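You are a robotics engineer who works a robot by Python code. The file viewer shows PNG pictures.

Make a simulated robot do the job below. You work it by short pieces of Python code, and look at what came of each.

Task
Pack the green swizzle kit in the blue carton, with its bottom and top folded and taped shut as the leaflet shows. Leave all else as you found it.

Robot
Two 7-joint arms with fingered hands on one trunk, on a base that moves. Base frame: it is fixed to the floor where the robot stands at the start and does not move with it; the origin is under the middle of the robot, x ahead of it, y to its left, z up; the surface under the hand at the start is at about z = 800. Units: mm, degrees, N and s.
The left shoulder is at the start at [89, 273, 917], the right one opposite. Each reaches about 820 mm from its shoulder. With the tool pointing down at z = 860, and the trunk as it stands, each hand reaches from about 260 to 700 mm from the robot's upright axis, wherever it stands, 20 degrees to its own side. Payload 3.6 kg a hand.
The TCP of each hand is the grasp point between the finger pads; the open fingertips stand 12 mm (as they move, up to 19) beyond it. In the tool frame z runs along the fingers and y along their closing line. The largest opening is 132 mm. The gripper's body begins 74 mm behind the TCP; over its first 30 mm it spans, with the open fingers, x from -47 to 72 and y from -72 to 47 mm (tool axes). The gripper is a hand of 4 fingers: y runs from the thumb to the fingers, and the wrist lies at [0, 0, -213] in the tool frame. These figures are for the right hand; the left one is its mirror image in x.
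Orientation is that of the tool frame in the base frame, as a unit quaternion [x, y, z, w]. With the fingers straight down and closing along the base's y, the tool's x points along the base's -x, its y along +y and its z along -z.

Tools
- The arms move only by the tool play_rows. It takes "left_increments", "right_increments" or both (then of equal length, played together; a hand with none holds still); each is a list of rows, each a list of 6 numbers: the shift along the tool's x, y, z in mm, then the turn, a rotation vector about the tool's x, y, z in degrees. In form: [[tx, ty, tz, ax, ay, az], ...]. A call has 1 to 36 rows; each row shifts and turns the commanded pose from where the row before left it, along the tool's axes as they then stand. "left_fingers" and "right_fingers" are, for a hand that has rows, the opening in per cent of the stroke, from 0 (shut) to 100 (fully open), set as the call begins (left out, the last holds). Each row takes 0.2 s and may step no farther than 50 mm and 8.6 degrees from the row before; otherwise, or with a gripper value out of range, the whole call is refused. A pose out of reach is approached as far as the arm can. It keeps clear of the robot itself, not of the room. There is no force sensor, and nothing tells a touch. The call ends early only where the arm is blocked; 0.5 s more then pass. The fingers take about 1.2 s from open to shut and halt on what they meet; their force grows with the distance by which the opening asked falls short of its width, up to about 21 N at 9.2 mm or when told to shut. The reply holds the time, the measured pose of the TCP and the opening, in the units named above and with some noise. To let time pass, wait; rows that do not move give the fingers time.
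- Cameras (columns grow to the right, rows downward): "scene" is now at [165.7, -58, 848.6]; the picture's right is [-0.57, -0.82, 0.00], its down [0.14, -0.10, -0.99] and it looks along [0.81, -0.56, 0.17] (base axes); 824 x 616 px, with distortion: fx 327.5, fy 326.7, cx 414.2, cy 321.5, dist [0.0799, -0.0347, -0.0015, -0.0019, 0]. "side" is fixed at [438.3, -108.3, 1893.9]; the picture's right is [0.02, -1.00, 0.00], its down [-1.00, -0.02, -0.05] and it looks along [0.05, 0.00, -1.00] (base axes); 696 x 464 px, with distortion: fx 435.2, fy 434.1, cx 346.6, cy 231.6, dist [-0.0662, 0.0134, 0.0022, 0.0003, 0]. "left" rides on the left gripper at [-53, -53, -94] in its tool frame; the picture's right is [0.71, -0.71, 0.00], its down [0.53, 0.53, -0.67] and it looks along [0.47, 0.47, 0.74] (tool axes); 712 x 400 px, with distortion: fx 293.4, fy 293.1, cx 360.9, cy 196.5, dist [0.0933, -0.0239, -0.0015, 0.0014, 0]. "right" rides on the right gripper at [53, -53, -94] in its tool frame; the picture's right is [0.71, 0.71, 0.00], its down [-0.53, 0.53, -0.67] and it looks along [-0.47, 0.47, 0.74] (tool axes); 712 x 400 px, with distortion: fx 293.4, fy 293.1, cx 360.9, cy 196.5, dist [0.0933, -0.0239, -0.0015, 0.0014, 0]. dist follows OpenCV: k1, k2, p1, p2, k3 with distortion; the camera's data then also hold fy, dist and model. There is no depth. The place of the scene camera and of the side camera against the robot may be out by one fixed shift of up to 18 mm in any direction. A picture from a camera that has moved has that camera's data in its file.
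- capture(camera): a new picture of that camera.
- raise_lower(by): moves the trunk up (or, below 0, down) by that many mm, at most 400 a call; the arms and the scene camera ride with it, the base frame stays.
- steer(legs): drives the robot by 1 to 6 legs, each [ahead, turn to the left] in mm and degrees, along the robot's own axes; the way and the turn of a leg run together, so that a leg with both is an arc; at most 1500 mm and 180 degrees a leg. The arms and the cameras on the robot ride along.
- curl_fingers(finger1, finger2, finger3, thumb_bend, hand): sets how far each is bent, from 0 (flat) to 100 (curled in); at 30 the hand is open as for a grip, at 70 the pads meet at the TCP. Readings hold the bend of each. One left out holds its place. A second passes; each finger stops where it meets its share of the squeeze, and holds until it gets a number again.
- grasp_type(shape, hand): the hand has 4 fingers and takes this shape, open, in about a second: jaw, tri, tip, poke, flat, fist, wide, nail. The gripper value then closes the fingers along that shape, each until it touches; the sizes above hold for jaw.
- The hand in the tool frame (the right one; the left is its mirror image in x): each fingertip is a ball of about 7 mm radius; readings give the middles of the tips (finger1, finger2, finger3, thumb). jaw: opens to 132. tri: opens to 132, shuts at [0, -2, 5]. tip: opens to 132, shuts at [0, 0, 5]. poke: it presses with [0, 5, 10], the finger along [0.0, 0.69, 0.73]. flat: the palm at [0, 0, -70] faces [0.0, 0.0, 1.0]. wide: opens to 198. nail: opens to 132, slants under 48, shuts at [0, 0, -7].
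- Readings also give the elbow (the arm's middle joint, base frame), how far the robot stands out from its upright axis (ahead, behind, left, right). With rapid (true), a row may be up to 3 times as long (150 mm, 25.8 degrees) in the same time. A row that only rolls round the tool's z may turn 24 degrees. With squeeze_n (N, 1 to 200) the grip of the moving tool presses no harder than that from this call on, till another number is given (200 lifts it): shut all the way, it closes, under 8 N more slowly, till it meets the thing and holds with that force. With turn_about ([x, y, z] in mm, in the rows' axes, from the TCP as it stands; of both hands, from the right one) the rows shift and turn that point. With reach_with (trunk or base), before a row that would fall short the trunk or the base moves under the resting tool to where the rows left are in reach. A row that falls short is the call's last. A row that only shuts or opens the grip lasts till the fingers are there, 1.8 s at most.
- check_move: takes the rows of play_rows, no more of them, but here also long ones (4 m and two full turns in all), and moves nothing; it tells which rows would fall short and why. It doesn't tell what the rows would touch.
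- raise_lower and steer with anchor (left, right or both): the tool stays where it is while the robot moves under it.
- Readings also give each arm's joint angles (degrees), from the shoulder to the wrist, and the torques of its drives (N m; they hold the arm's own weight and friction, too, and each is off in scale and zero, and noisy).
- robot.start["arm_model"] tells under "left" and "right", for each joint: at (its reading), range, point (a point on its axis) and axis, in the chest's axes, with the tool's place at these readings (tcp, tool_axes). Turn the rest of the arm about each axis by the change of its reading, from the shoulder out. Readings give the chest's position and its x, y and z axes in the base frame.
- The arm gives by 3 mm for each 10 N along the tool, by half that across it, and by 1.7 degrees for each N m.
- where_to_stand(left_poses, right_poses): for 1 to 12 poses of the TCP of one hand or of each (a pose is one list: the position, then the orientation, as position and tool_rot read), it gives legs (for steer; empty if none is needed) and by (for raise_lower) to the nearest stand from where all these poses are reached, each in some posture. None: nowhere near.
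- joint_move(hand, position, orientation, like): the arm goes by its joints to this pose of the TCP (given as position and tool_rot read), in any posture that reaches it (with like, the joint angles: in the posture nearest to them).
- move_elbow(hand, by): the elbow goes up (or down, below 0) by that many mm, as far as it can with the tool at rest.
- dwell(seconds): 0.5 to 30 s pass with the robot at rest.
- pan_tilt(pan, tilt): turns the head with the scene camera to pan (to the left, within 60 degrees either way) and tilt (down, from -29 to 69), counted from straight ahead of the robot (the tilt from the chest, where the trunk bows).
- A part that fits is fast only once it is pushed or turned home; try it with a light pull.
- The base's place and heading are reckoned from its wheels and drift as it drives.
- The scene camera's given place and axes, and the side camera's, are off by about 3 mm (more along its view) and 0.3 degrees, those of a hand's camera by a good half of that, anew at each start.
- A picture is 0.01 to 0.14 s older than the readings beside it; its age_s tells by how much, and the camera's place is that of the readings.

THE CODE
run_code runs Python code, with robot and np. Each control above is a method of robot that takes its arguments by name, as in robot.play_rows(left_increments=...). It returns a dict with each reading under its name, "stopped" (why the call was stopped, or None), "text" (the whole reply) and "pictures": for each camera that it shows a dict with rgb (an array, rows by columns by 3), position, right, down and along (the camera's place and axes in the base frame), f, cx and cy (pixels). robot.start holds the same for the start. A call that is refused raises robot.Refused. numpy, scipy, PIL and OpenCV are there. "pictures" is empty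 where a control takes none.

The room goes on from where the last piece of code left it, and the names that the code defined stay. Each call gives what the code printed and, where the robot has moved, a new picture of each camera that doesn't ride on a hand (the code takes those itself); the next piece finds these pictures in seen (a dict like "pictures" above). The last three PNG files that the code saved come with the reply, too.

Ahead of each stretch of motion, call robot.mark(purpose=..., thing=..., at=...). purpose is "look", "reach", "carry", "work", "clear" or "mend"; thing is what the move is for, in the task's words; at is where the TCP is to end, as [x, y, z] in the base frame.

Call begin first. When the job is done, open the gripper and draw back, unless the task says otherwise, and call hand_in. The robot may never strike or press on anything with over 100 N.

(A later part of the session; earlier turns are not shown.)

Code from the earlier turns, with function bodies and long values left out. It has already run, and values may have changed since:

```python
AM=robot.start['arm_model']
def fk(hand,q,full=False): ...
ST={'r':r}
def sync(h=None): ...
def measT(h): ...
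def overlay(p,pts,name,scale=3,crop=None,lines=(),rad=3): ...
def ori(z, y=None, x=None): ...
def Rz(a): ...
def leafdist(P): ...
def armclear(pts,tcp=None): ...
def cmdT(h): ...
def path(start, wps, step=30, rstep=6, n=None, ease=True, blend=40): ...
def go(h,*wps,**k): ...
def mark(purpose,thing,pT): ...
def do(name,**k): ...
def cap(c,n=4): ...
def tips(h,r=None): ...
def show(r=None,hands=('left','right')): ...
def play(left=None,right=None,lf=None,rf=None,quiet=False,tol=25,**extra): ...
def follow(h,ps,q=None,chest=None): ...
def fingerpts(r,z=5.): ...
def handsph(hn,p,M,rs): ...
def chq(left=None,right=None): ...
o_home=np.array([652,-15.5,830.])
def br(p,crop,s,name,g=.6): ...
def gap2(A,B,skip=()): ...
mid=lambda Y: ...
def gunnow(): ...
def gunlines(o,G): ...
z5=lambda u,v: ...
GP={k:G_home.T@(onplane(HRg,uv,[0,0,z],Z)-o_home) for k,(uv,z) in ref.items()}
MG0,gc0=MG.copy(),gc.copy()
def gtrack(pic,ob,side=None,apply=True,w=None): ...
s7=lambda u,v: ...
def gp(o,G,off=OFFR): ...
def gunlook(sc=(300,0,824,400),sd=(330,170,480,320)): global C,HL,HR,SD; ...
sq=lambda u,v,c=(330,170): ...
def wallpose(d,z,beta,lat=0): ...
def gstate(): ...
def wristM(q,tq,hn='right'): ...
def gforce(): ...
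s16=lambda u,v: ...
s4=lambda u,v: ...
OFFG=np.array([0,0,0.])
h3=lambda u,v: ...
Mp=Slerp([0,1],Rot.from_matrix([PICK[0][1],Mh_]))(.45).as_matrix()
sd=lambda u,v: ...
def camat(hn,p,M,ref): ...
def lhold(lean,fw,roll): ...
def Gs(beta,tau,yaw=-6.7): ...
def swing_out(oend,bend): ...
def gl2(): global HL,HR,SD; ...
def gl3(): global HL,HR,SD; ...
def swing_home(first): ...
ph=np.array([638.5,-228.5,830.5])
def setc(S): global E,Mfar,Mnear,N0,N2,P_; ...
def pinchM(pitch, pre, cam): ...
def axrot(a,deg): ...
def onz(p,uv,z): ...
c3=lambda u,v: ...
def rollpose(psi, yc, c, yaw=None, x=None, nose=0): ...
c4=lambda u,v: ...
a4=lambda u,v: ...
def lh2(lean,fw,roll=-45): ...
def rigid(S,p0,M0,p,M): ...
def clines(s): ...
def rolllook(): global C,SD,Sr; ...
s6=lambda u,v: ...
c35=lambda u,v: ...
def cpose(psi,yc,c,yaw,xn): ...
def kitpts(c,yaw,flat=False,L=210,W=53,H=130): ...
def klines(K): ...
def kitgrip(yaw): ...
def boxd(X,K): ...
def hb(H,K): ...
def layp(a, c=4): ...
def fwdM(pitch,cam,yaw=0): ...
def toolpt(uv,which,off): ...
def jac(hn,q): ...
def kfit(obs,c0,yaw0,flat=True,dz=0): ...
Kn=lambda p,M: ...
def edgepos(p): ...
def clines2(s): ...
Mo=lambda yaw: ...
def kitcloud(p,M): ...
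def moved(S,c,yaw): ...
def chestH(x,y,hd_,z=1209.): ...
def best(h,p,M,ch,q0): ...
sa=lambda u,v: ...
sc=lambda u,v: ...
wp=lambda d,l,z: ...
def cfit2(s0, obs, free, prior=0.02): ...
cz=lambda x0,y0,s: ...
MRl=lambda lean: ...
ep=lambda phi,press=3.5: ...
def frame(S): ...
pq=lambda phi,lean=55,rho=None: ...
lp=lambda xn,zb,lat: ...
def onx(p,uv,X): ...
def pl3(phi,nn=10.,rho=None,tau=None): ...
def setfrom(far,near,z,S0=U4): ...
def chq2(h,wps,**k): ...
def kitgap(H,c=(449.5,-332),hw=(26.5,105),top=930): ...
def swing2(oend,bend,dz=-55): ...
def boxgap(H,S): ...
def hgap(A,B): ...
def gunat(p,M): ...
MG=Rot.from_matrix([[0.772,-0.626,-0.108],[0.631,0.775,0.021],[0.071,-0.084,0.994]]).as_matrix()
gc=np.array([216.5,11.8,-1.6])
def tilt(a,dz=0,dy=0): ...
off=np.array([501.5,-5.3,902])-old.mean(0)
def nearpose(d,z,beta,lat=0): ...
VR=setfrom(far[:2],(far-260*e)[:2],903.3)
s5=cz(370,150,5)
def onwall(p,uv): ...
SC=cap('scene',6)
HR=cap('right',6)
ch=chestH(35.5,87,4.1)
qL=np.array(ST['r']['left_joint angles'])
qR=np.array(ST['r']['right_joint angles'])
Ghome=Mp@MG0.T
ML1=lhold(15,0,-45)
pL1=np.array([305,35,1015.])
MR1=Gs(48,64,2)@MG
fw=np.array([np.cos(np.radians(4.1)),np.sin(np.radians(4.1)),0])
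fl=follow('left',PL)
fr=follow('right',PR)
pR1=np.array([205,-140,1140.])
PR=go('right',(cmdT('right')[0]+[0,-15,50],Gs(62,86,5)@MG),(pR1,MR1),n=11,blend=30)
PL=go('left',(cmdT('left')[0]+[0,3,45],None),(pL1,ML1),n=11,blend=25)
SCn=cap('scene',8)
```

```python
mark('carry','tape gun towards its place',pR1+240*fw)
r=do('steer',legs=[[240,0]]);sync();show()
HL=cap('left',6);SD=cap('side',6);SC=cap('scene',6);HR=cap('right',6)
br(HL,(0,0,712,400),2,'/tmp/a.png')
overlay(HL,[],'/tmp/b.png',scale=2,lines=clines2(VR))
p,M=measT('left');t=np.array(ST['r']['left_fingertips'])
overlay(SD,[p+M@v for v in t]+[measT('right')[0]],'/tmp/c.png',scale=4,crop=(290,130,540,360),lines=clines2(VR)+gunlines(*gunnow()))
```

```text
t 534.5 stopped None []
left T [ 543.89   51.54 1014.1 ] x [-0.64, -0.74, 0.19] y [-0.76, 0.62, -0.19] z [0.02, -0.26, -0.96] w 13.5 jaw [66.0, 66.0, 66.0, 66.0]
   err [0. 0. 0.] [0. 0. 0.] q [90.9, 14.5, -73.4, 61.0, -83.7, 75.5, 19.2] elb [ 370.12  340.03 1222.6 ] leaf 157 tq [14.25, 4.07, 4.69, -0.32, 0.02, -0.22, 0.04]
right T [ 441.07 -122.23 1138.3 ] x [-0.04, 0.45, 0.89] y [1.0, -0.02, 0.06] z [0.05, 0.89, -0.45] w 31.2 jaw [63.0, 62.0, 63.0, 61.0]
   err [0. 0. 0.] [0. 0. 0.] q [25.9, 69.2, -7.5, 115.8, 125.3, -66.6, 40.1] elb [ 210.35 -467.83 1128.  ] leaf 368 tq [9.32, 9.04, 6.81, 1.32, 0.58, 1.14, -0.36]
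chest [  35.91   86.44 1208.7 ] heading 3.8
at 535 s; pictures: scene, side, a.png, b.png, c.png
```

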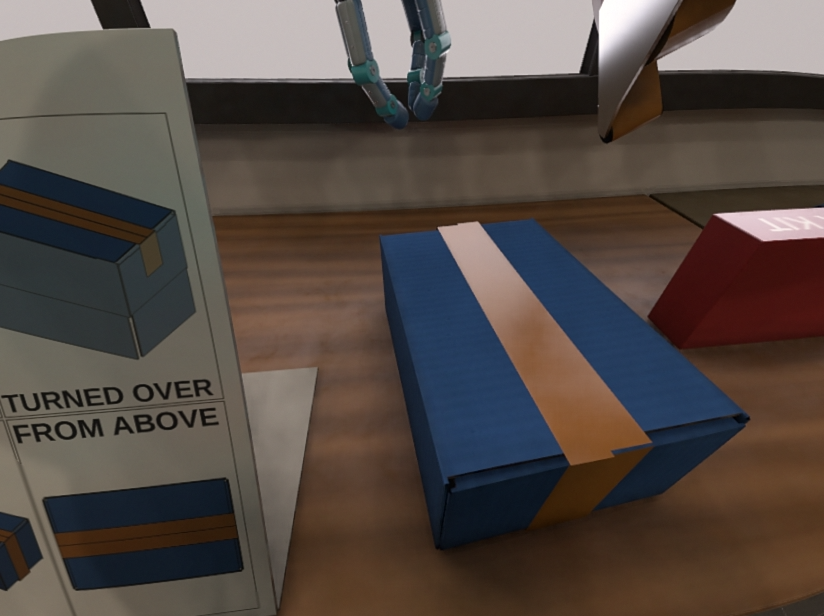

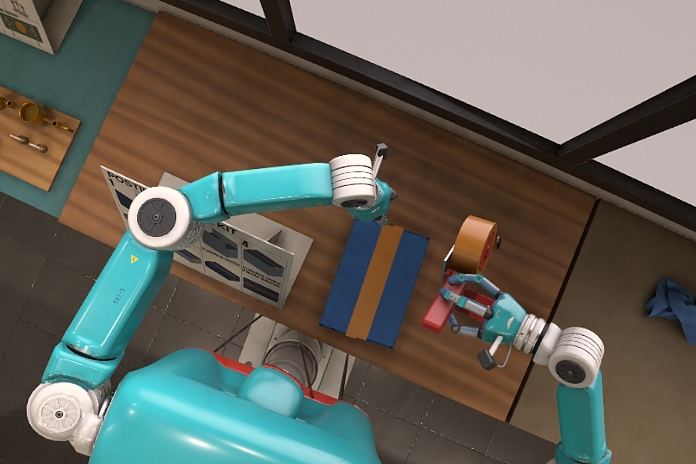

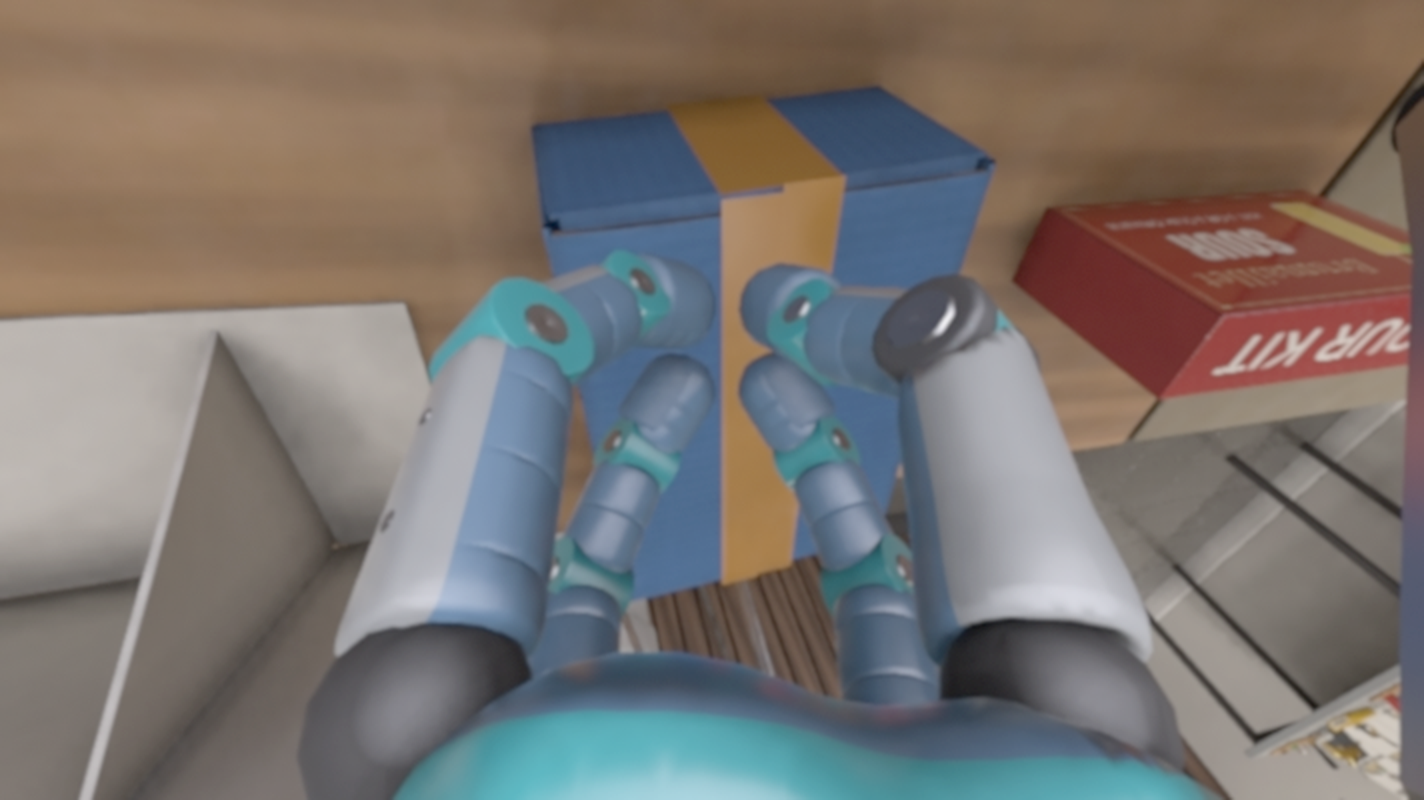

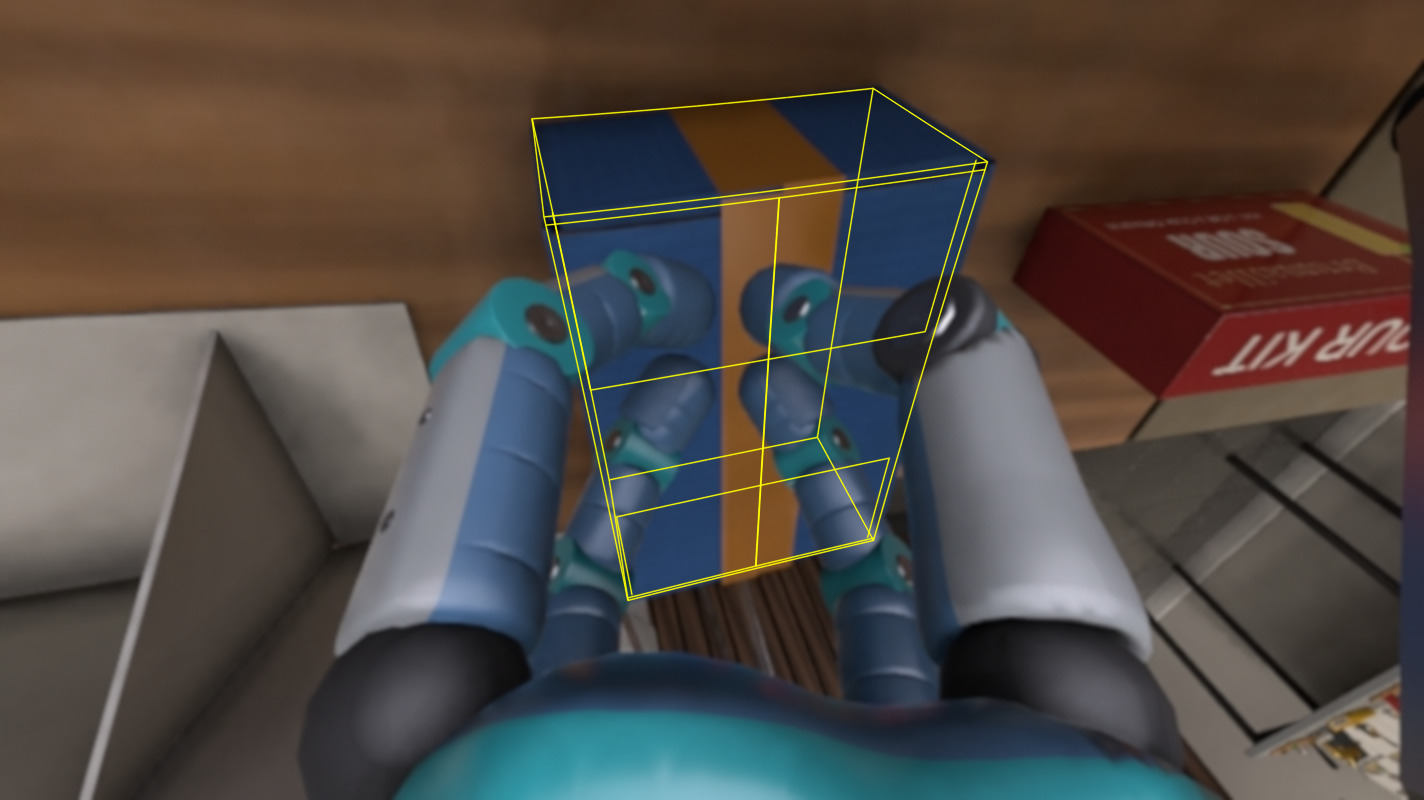

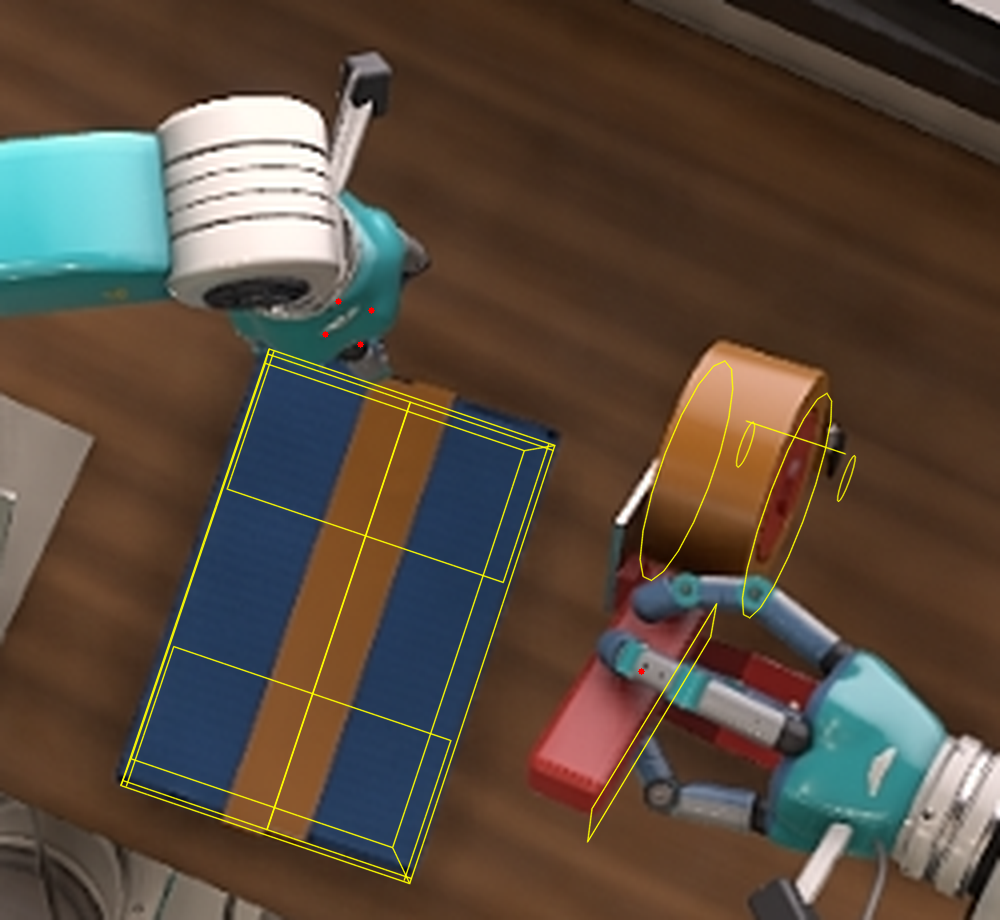

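```python
c0,e0,n0=frame(VR);print(c0,e0)
MV=Rz(5+45)@ori([0,0,-1],x=[-1,0,0])
pA=np.r_[(c0-15*e0)[:2],921.]
PL=go('left',(pA+[20,8,35],MV),(pA+[0,0,8],MV),(pA,MV),n=14,blend=18)
pR2=np.array([560,-225,1075.]);MR2=Gs(-10,36,-3)@MG
PR=go('right',(np.array([510,-190,1120.]),Gs(22,52,-1)@MG),(pR2,MR2),n=14,blend=30)
print(chq(left=PL,right=PR))
print(fingerpts(53))
fl=follow('left',PL);fr=follow('right',PR)
for (pl,Ml),(pr,Mr),a,b in zip(PL,PR,fl,fr):
    H=handsph('left',pl,Ml,53);Gn=gunat(pr,Mr);HRs=handsph('right',pr,Mr,20)
    print(hgap(H,Gn),boxgap(Gn,VR),kitgap(Gn),kitgap(HRs),boxgap(H,VR),round((leafdist(H[0])-H[1]).min()),round(a[3]),b[0].round(),(pr-Mr@MG.T@gc).round())
pP=pA+[0,0,-9]
SL=path((pP,MV),[(pP+[185,45,0],MV),(pP+[194,140,0],MV)],step=17,blend=35)
fs=follow('left',SL,q=fl[-1][0]);Gn=gunat(pR2,MR2)
for (pl,Ml),a in zip(SL,fs):
    S_=moved(VR,(c0+pl-pP)[:2],5.2);H=handsph('left',pl,Ml,53)
    lf_=(np.array([[x,162.,850] for x in np.linspace(250,437,20)]+[[437,y,850.] for y in range(162,400,10)]),np.zeros(44),['leaf']*44)
    print(pl.round(),round(a[1],1),round(a[3]),a[0].round()[3],'carton-leaf',boxgap(lf_,S_)[0],hgap(H,Gn),boxgap(Gn,S_),round((leafdist(H[0])-H[1]).min()))
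```

```text
[402.85 -13.42 903.3 ] [1.   0.09 0.  ]
every row is in reach
[(array([53.,  5.]), 8.5), (array([57.39, -3.42]), 8.5), (array([ 61.78, -11.85]), 8), (array([ 60.35, -26.78]), 9), (array([ 58.93, -41.71]), 11), (array([ 50.95, -54.81]), 10), (array([ 42.98, -67.9 ]), 10), (array([ 35., -81.]), 11)]
(118, 'f3.4', 'hub') (118, 'roller') (117, 'roller') (178, 'f3.4') (84, 'f2.0') 108 155 [ 27.  69.  -8. 114. 125. -68.  38.] [ 584. -196.  993.]
(124, 'f4.4', 'hub') (138, 'roller') (135, 'roller') (175, 'f3.4') (80, 'f2.0') 103 154 [ 28.  69.  -8. 111. 124. -71.  33.] [ 605. -207. 1001.]
(129, 'f4.4', 'hub') (159, 'plate') (151, 'roll') (172, 'f3.4') (75, 'f2.0') 100 152 [ 29.  68.  -8. 108. 123. -74.  27.] [ 629. -218. 1011.]
(139, 'f4.4', 'hub') (175, 'plate') (158, 'roll') (171, 'f3.4') (70, 'f2.0') 98 150 [ 31.  68.  -9. 105. 121. -77.  22.] [ 652. -229. 1022.]
(150, 'f4.4', 'plate') (189, 'plate') (166, 'roll') (171, 'f3.2') (65, 'f1.0') 98 146 [ 32.  67.  -9. 101. 120. -79.  16.] [ 673. -238. 1033.]
(154, 'palm', 'handle') (197, 'plate') (175, 'roll') (171, 'f3.2') (60, 'f1.0') 99 142 [ 34.  67. -10.  98. 118. -81.  10.] [ 693. -245. 1044.]
(153, 'palm', 'handle') (201, 'plate') (178, 'plate') (169, 'f4.1') (55, 'f1.0') 102 138 [ 36.  66. -11.  96. 116. -83.   5.] [ 709. -247. 1053.]
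(151, 'palm', 'handle') (200, 'plate') (174, 'handle') (162, 'f4.1') (50, 'f1.0') 105 134 [ 37.  65. -12.  93. 115. -85.  -1.] [ 722. -245. 1059.]
(151, 'palm', 'handle') (199, 'plate') (165, 'handle') (156, 'f4.1') (45, 'f1.0') 110 131 [ 39.  65. -13.  91. 113. -87.  -6.] [ 734. -241. 1066.]
(154, 'palm', 'handle') (199, 'plate') (154, 'handle') (151, 'f4.1') (40, 'f1.0') 116 130 [ 40.  64. -14.  89. 111. -88. -11.] [ 744. -236. 1072.]
(161, 'palm', 'handle') (199, 'plate') (142, 'handle') (146, 'f4.1') (31, 'f1.0') 121 125 [ 42.  64. -15.  87. 109. -89. -16.] [ 754. -231. 1078.]
(172, 'palm', 'handle') (198, 'handle') (130, 'handle') (143, 'f4.1') (20, 'f1.0') 125 119 [ 43.  63. -16.  86. 106. -90. -22.] [ 762. -225. 1083.]
(183, 'palm', 'handle') (196, 'handle') (121, 'handle') (141, 'f4.1') (9, 'f1.0') 128 112 [ 44.  63. -17.  85. 105. -91. -26.] [ 768. -220. 1087.]
(187, 'wr', 'handle') (196, 'handle') (117, 'handle') (140, 'f4.1') (2, 'f1.0') 128 108 [ 44.  62. -18.  84. 104. -91. -28.] [ 770. -217. 1089.]
[394. -13. 912.] 0.0 100 73.0 carton-leaf 84 (183, 'wr', 'handle') (197, 'handle') 127
[408. -10. 912.] 0.0 98 70.0 carton-leaf 82 (182, 'wr', 'handle') (197, 'plate') 125
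[424.  -6. 912.] 0.0 96 67.0 carton-leaf 79 (182, 'wr', 'handle') (196, 'plate') 125
[439.  -2. 912.] 0.0 94 64.0 carton-leaf 77 (173, 'wr', 'roll') (196, 'hub') 126
[455.   2. 912.] 0.0 94 60.0 carton-leaf 74 (164, 'wr', 'roll') (194, 'hub') 128
[471.   5. 912.] 0.0 93 55.0 carton-leaf 72 (155, 'wr', 'roll') (193, 'hub') 130
[487.   9. 912.] 0.0 93 50.0 carton-leaf 70 (148, 'wr', 'roll') (193, 'hub') 134
[503.  13. 912.] 0.0 93 44.0 carton-leaf 67 (141, 'wr', 'roll') (194, 'hub') 139
[519.  17. 912.] 0.1 93 37.0 carton-leaf 65 (135, 'wr', 'roll') (196, 'hub') 146
[535.  21. 912.] 0.1 93 26.0 carton-leaf 62 (130, 'wr', 'roll') (197, 'hub') 153
[549.  26. 912.] 2.7 94 11.0 carton-leaf 59 (128, 'wr', 'roll') (199, 'hub') 160
[561.  34. 912.] 7.6 94 3.0 carton-leaf 52 (130, 'wr', 'roll') (203, 'hub') 163
[569.  44. 912.] 8.8 92 3.0 carton-leaf 43 (137, 'wr', 'roll') (208, 'hub') 164
[574.  57. 912.] 7.2 90 3.0 carton-leaf 32 (147, 'wr', 'roll') (216, 'hub') 162
[577.  72. 912.] 2.1 91 11.0 carton-leaf 21 (161, 'wr', 'roll') (226, 'hub') 157
[578.  89. 912.] 0.1 96 23.0 carton-leaf 18 (177, 'wr', 'roll') (237, 'hub') 152
[580. 105. 912.] 0.0 100 31.0 carton-leaf 19 (192, 'wr', 'roll') (248, 'hub') 148
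[581. 119. 912.] 0.0 102 36.0 carton-leaf 21 (205, 'wr', 'roll') (259, 'hub') 146
[582. 125. 912.] 0.1 102 38.0 carton-leaf 21 (211, 'wr', 'roll') (263, 'hub') 145
at 535 s; pictures: scene, side
```

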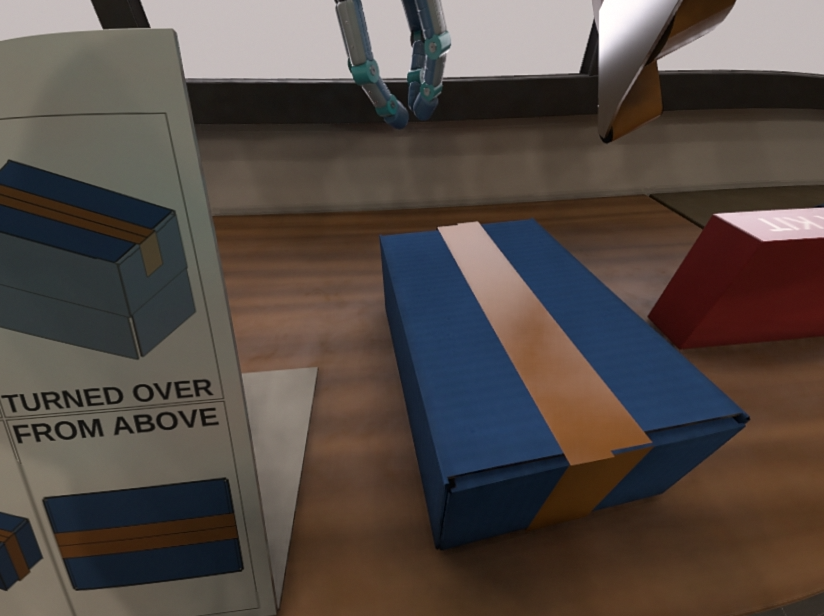

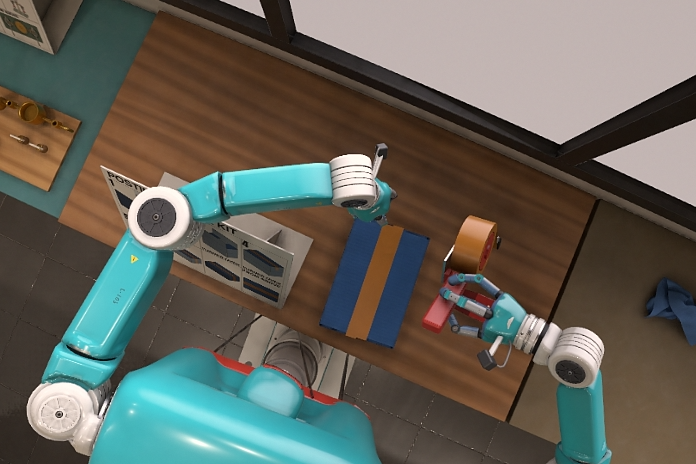

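```python
pA=np.r_[(c0-60*e0)[:2]+[0,3],921.];pP=pA+[0,0,-9]
PL=go('left',(pA+[22,8,38],MV),(pA+[0,0,8],MV),(pA,MV),n=14,blend=18)
PL+=path(PL[-1],[(pP,MV)],n=3)
SL=path((pP,MV),[(pP+[187,45,0],MV),(pP+[196,140,0],MV)],step=17,blend=35)
print(chq(left=PL,right=PR),'|',chq(left=PL[::2]+SL))
fl=follow('left',PL+SL);print([(round(a[1]),round(a[3]),int(a[0][3])) for a in fl])
print(min(hgap(handsph('left',pl,Ml,53),gunat(pr,Mr)) for (pl,Ml),(pr,Mr) in zip(PL,PR)))
assert chq(left=PL,right=PR).startswith('every') and chq(left=PL[::2]+SL).startswith('every')
mark('reach','carton (to slide it off the red kit\'s spot)',pP)
play(left=PL,right=PR,lf=70);print(tips('left'))
HL=cap('left',4);br(HL,(0,0,712,400),2,'/tmp/a.png')
```

```text
every row is in reach | every row is in reach
[(0, 155, 62), (0, 154, 65), (0, 151, 69), (0, 145, 72), (0, 141, 75), (0, 140, 77), (0, 138, 79), (0, 137, 80), (0, 136, 81), (0, 136, 82), (0, 134, 83), (0, 128, 83), (0, 121, 84), (0, 117, 83), (0, 115, 83), (0, 113, 83), (0, 111, 83), (0, 109, 82), (0, 105, 80), (0, 102, 77), (0, 99, 75), (0, 96, 72), (0, 94, 69), (0, 93, 65), (0, 93, 61), (0, 93, 57), (0, 93, 52), (0, 94, 47), (0, 94, 44), (0, 96, 43), (0, 97, 45), (0, 99, 48), (0, 101, 52), (0, 103, 56), (0, 104, 58), (0, 104, 59)]
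(118, 'f3.4', 'hub')
t 539.1 stopped None []
left T [342.45 -16.64 917.1 ] x [-0.64, -0.77, 0.0] y [-0.77, 0.64, 0.01] z [-0.01, 0.0, -1.0] w 92.4 jaw [42.0, 42.0, 43.0, 42.0]
   err [-0.65 -0.8   5.1 ] [0.07 0.48 0.04] q [91.9, -0.6, -86.6, 83.1, -92.3, 76.3, 57.5] elb [ 350.32  264.09 1201.2 ] leaf 115 tq [7.95, 2.34, 1.89, -0.11, -0.17, -0.36, 0.01]
right T [ 559.27 -224.95 1074.1 ] x [-0.84, 0.46, 0.29] y [0.54, 0.62, 0.57] z [0.09, 0.63, -0.77] w 30.9 jaw [63.0, 61.0, 63.0, 61.0]
   err [-0.73  0.05 -0.9 ] [ 0.22 -0.01 -0.12] q [43.7, 62.2, -17.1, 84.0, 103.6, -91.2, -28.2] elb [ 280.97 -428.86 1137.  ] leaf 466 tq [14.17, 9.72, 7.03, 2.46, 0.78, 0.92, -0.24]
chest [  35.25   86.7  1208.7 ] heading 3.8
[[377.1   23.83 911.96]
 [301.3   17.29 912.39]
 [309.13 -56.34 911.03]
 [383.39 -50.71 911.01]]
at 539 s; pictures: scene, side, a.png
```

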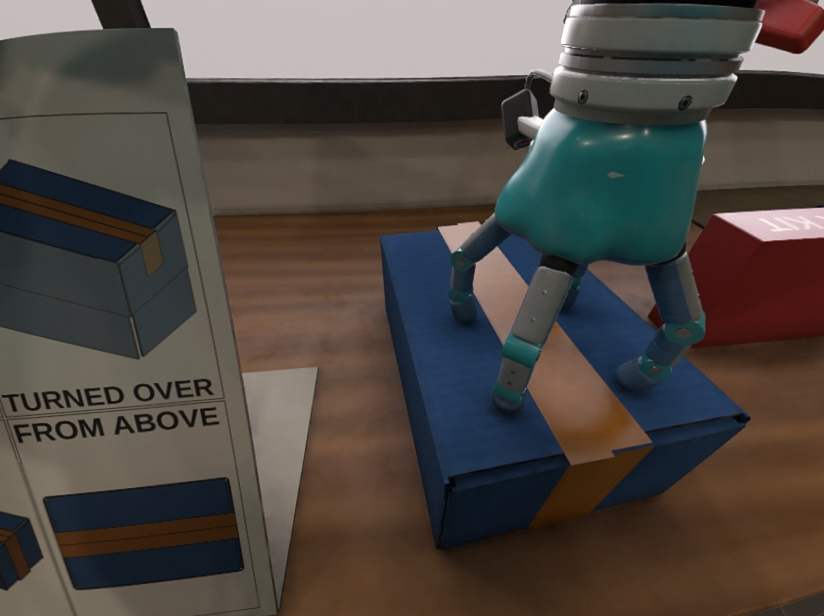

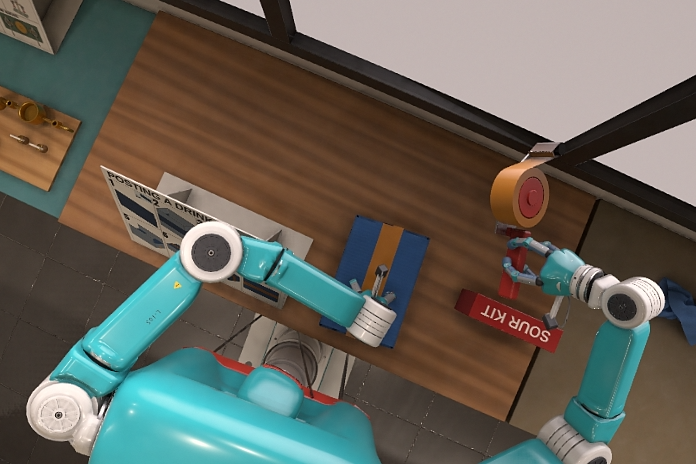

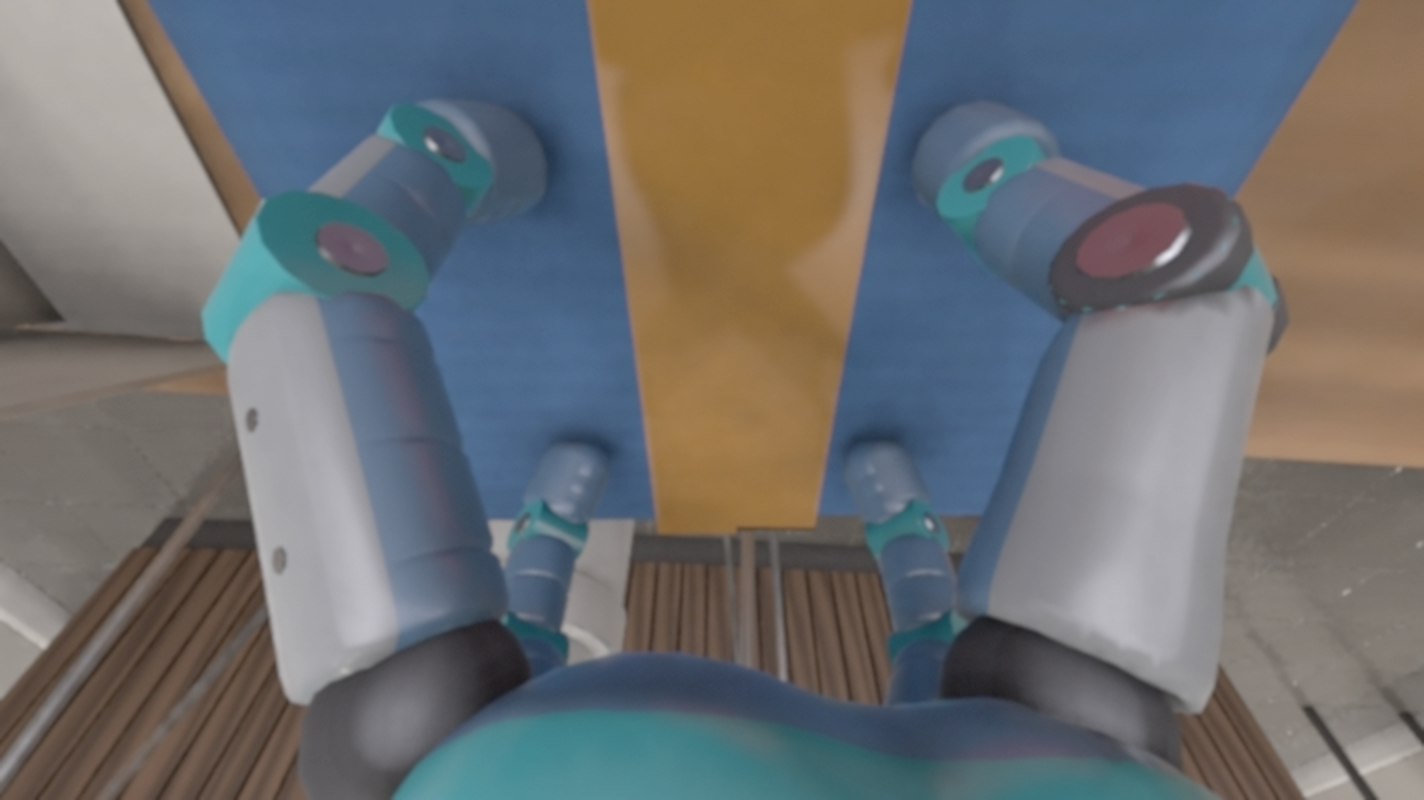

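```python
SL1=go('left',(pP+[200,52,-1],MV),step=17)
assert chq(left=SL1).startswith('every')
mark('carry','carton off the red kit\'s spot',SL1[-1][0])
play(left=SL1);print(tips('left'))
SD=cap('side',6);SC=cap('scene',6)
VS=moved(VR,(c0+[200,52,0])[:2],5.2)
overlay(SD,[],'/tmp/c.png',scale=4,crop=(270,100,520,330),lines=clines2(VS)[:2]+klines(kitpts((449.5,-108),0)))
overlay(SC,[],'/tmp/b.png',scale=2.5,crop=(250,130,700,480),lines=clines2(VS)[:6])
```

```text
Traceback (most recent call last):
  File "code312", line 2, in <module>
    assert chq(left=SL1).startswith('every')
           ~~~~~~~~~~~~~~~~~~~~~~~~^^^^^^^^^
AssertionError
at 539 s; pictures: scene, side
```

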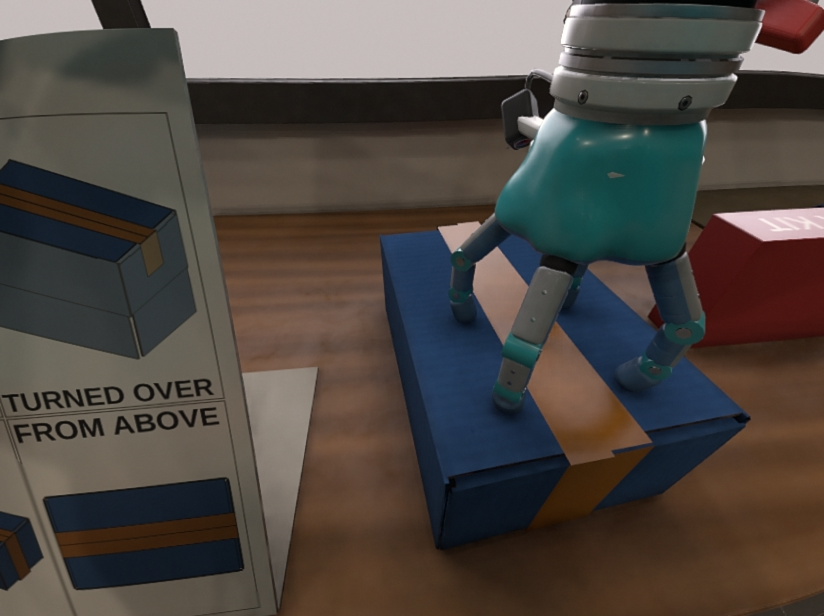

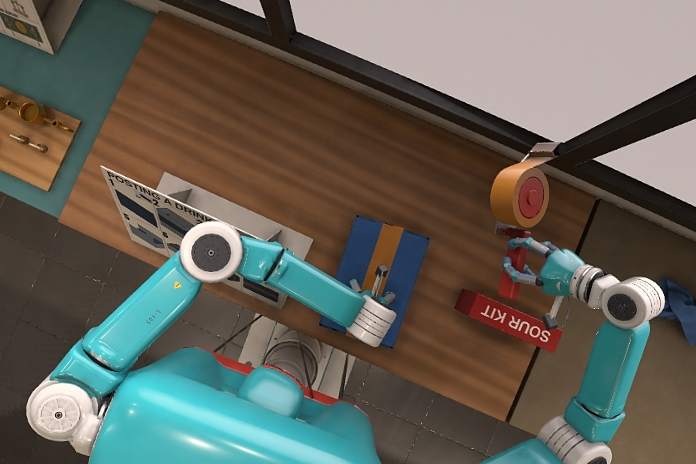

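```python
print(chq(left=SL1))
for d in ([187,50],[192,55],[195,60],[198,62],[200,66]):
    s1=go('left',(pP+[*d,-1],MV),step=17);s2=path(s1[-1],[(pP+[200,140,-1],MV)],step=17);print(d,chq(left=s1+s2)[:120])
```

```text
left hand would fall short: row 13, 14 (row 13: the arm would meet the robot's body; short by 14.0 mm and 0.0 degrees; the last pose is in reach with the trunk moved by -
[187, 50] left hand would fall short: row 13 (row 13: the arm would meet the robot's body; short by 5.0 mm and 0.0 degrees; anothe
[192, 55] every row is in reach
[195, 60] every row is in reach
[198, 62] every row is in reach
[200, 66] every row is in reach
at 539 s; pictures: scene, side
```

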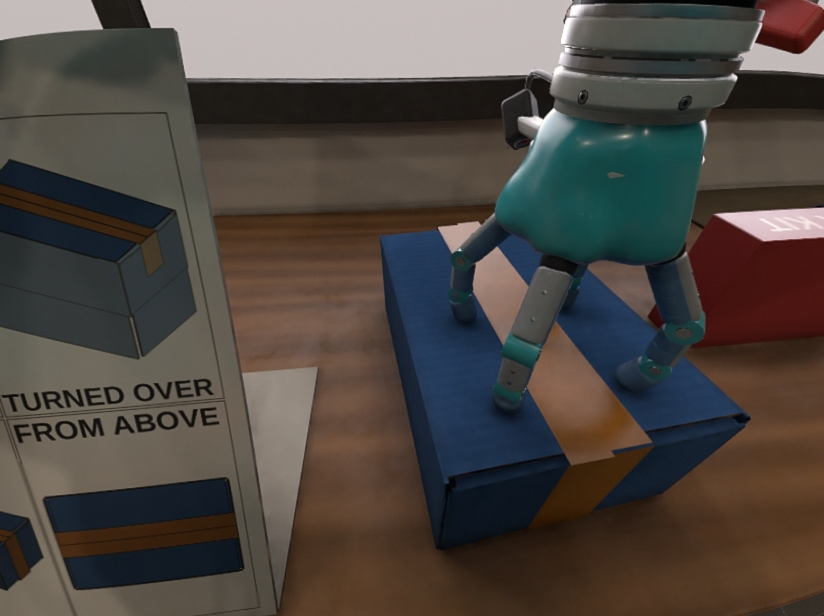

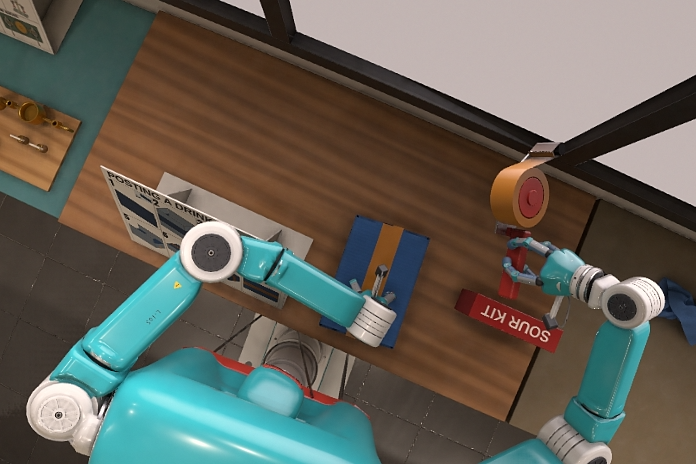

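```python
SL1=go('left',(pP+[194,68,-1],MV),step=17)
assert chq(left=SL1).startswith('every')
mark('carry','carton off the red kit\'s spot',SL1[-1][0])
play(left=SL1);print(tips('left'))
SD=cap('side',6);SC=cap('scene',6)
VS=moved(VR,(c0+[194,68,0])[:2],5.2)
overlay(SD,[],'/tmp/c.png',scale=4,crop=(270,100,520,330),lines=clines2(VS)[:2]+klines(kitpts((449.5,-108),0)))
overlay(SC,[],'/tmp/b.png',scale=2.5,crop=(250,130,700,480),lines=clines2(VS)[:6])
```

```text
t 542.4 stopped None []
left T [534.24  49.41 912.7 ] x [-0.65, -0.76, 0.02] y [-0.76, 0.65, 0.0] z [-0.01, -0.01, -1.0] w 97.8 jaw [42.0, 41.0, 35.0, 40.0]
   err [-2.86 -2.75  1.7 ] [-0.62  0.83 -0.43] q [88.8, -1.1, -84.2, 41.0, -86.1, 78.0, 14.2] elb [ 350.18  263.16 1186.1 ] leaf 99 tq [12.22, 5.02, 0.93, -1.54, -1.0, -0.02, 0.1]
chest [  34.92   86.23 1209.7 ] heading 3.8
[[569.18  89.53 906.86]
 [492.8   84.99 907.92]
 [492.32   0.84 910.43]
 [574.86  14.93 906.78]]
at 542 s; pictures: scene, side, c.png, b.png
```

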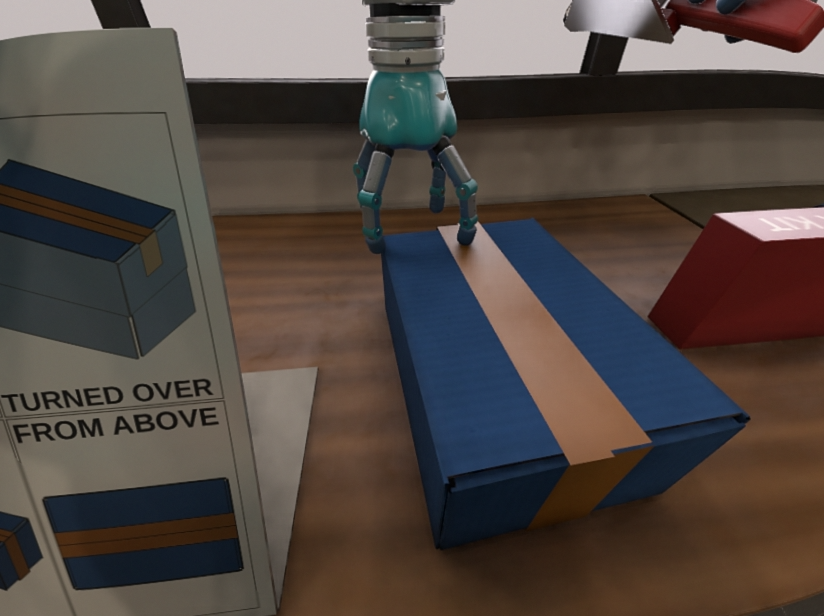

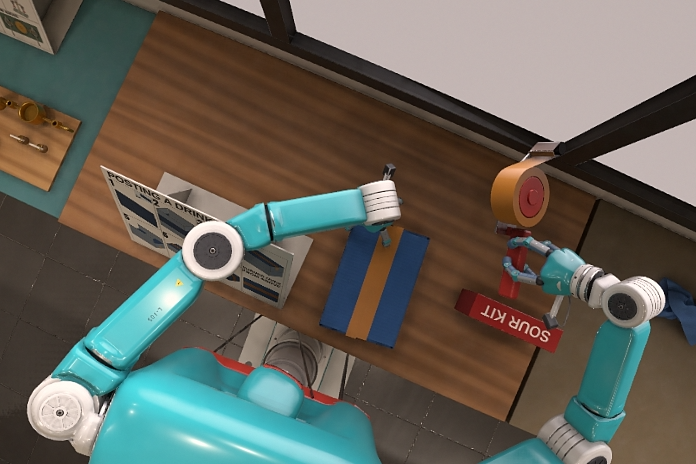

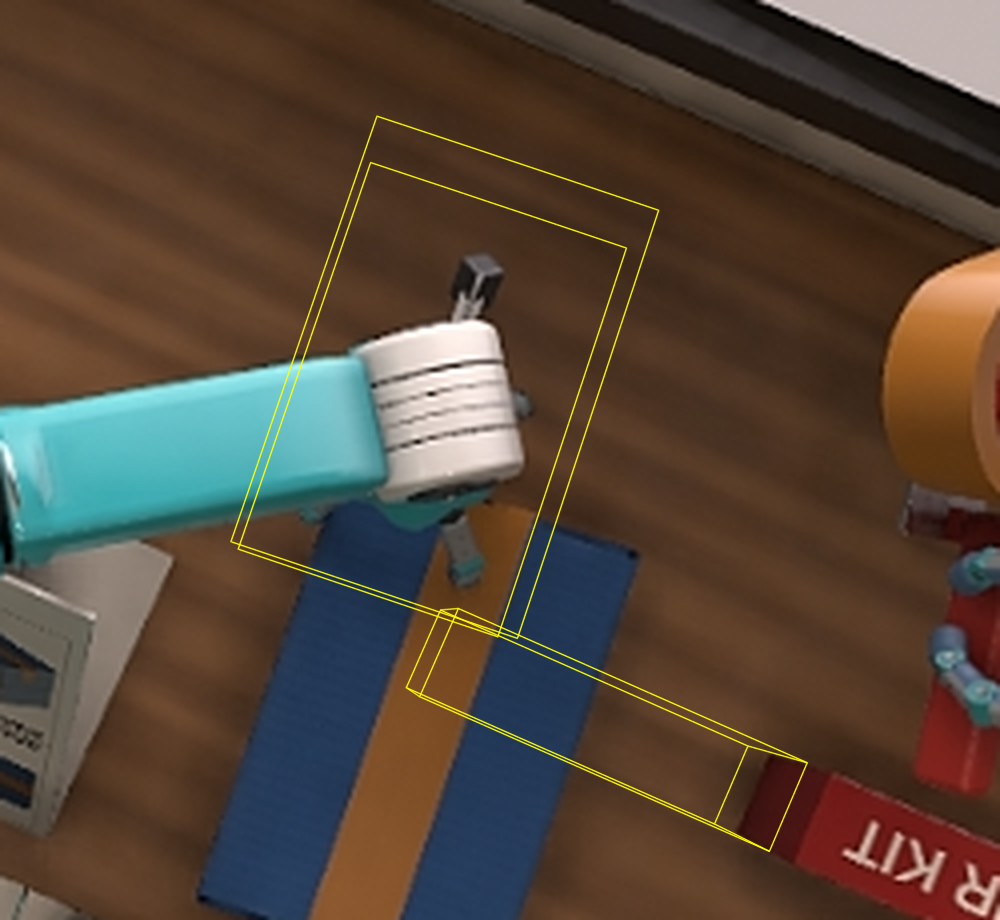

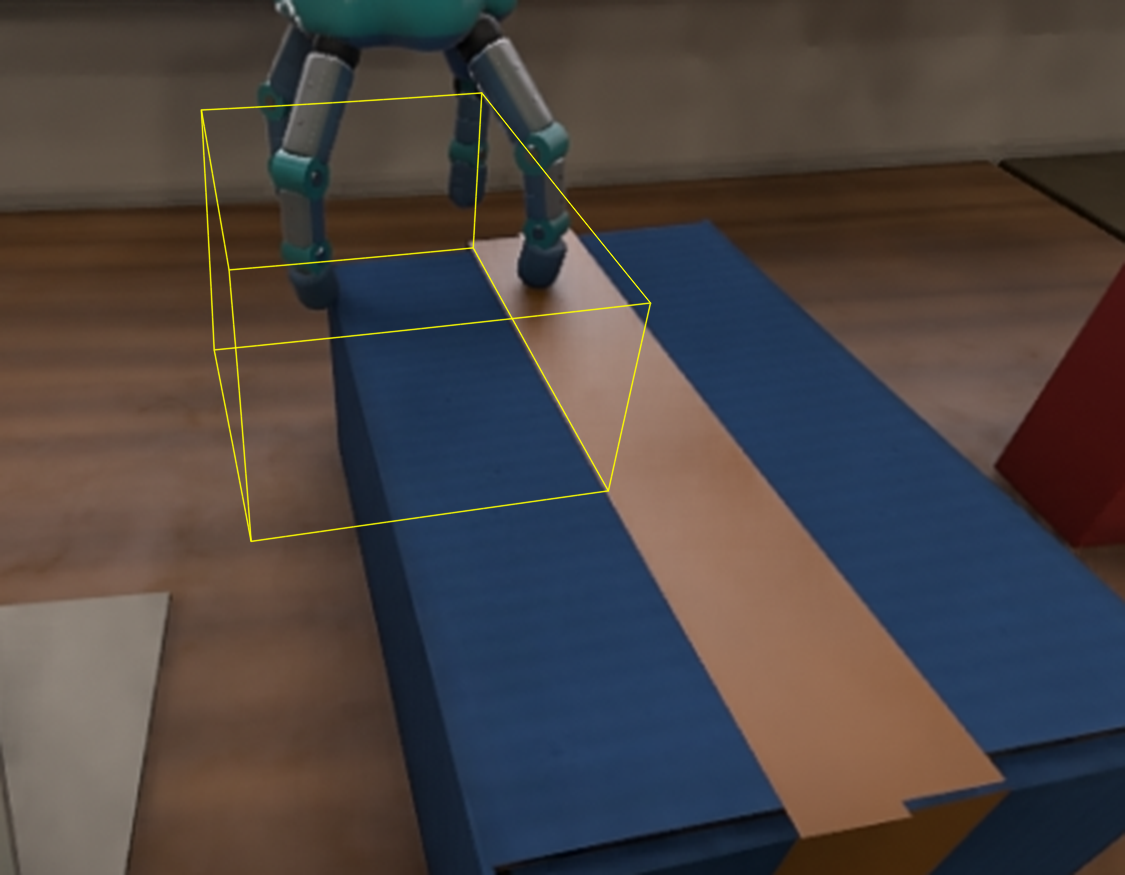

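```python
GH=Gs(-90,0,0)
pH,MH=gp(o_home+[8,0,100],GH,OFFG);print(pH,MH.round(2))
PR=go('right',(np.array([600,-240,1020.]),Gs(-50,16,-1)@MG),(pH+[0,0,25],Gs(-84,2,0)@MG),(pH,MH),step=30,rstep=7,blend=25)
pLr=np.array([505,120,1060.])
PL=go('left',(cmdT('left')[0]+[0,4,50],MV),(pLr,MV),n=10,blend=25)
print(len(PR),chq(left=PL,right=PR))
fl=follow('left',PL)
for i,(pr,Mr) in enumerate(PR):
    pl,Ml=PL[min(i,len(PL)-1)];H=handsph('left',pl,Ml,73);Gn=gunat(pr,Mr);HRs=handsph('right',pr,Mr,20)
    print(hgap(H,Gn),boxgap(Gn,VR),kitgap(Gn),kitgap(HRs),round((leafdist(H[0])-H[1]).min()),round(fl[min(i,len(PL)-1)][3]),Gn[0][:,0].max().round())
```

```text
[ 646.96 -226.04  929.55] [[-0.65 -0.76 -0.05]
 [-0.76  0.64  0.06]
 [-0.02  0.08 -1.  ]]
15 every row is in reach
(155, 'wr', 'roll') (196, 'handle') (112, 'handle') (139, 'f4.1') 137 102 772.0
(153, 'wr', 'roll') (190, 'plate') (104, 'handle') (137, 'f4.0') 131 115 774.0
(158, 'wr', 'roll') (181, 'plate') (95, 'handle') (136, 'f4.0') 120 130 774.0
(147, 'f4.4', 'roll') (172, 'plate') (89, 'handle') (135, 'f1.0') 106 144 773.0
(141, 'f4.3', 'roll') (163, 'plate') (85, 'handle') (131, 'f1.0') 91 157 768.0
(136, 'f4.2', 'roll') (154, 'plate') (83, 'handle') (128, 'f1.0') 76 147 762.0
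(137, 'f4.2', 'roll') (145, 'roll') (85, 'handle') (126, 'f1.1') 61 140 754.0
(143, 'f4.2', 'roll') (131, 'roll') (90, 'handle') (124, 'f1.1') 49 135 745.0
(152, 'f4.1', 'roll') (114, 'roll') (98, 'handle') (124, 'f1.2') 42 134 736.0
(155, 'f4.2', 'roll') (98, 'roll') (110, 'handle') (125, 'f1.2') 40 134 725.0
(153, 'f4.1', 'roll') (81, 'roll') (123, 'handle') (128, 'f1.2') 40 134 713.0
(154, 'f4.1', 'blade') (65, 'roll') (130, 'roll') (133, 'f1.4') 40 134 700.0
(147, 'f4.0', 'blade') (48, 'roll') (124, 'roll') (137, 'f1.4') 40 134 685.0
(146, 'f4.0', 'blade') (32, 'roll') (118, 'roll') (138, 'f1.4') 40 134 669.0
(149, 'f4.0', 'blade') (24, 'roll') (113, 'roll') (135, 'f2.4') 40 134 660.0
at 542 s; pictures: scene, side
```

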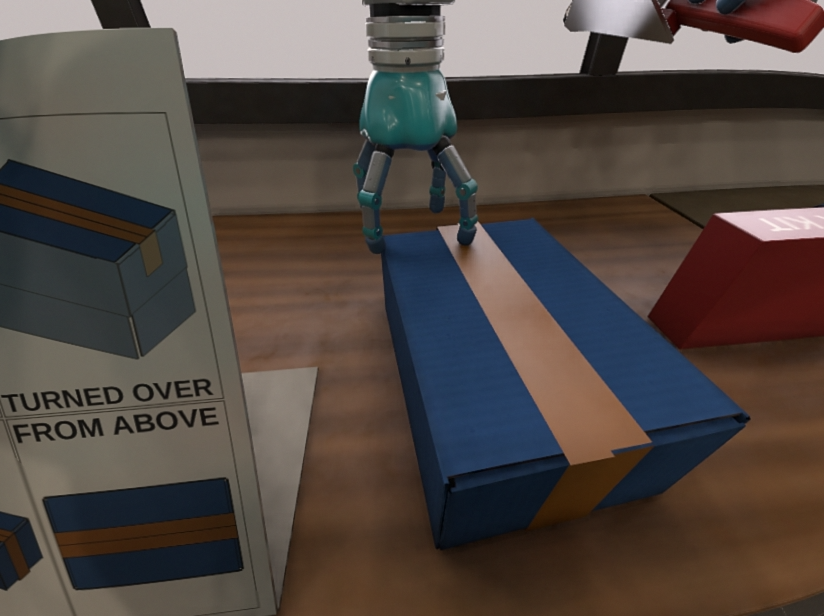

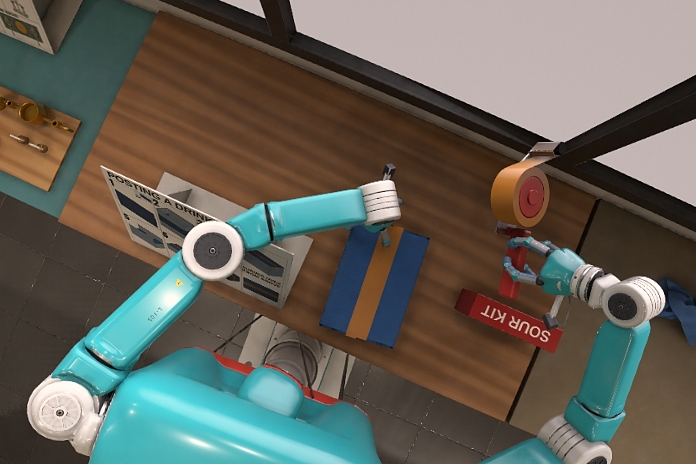

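```python
HR=cap('right',6);SC=cap('scene',4);SD=cap('side',6)
SDr=dict(SD);SDr['position']=np.array(SD['position'])+off
o,G=gunnow()
overlay(HR,[o+G@GP[k] for k in GP],'/tmp/a.png',scale=5,crop=(290,150,490,330))
overlay(SDr,[],'/tmp/b.png',scale=5,crop=(460,130,640,320),lines=gunlines(o,G))
overlay(SC,[],'/tmp/c.png',scale=3,crop=(524,0,824,120),lines=gunlines(o,G))
```

```text
at 542 s; pictures: a.png, b.png, c.png
```

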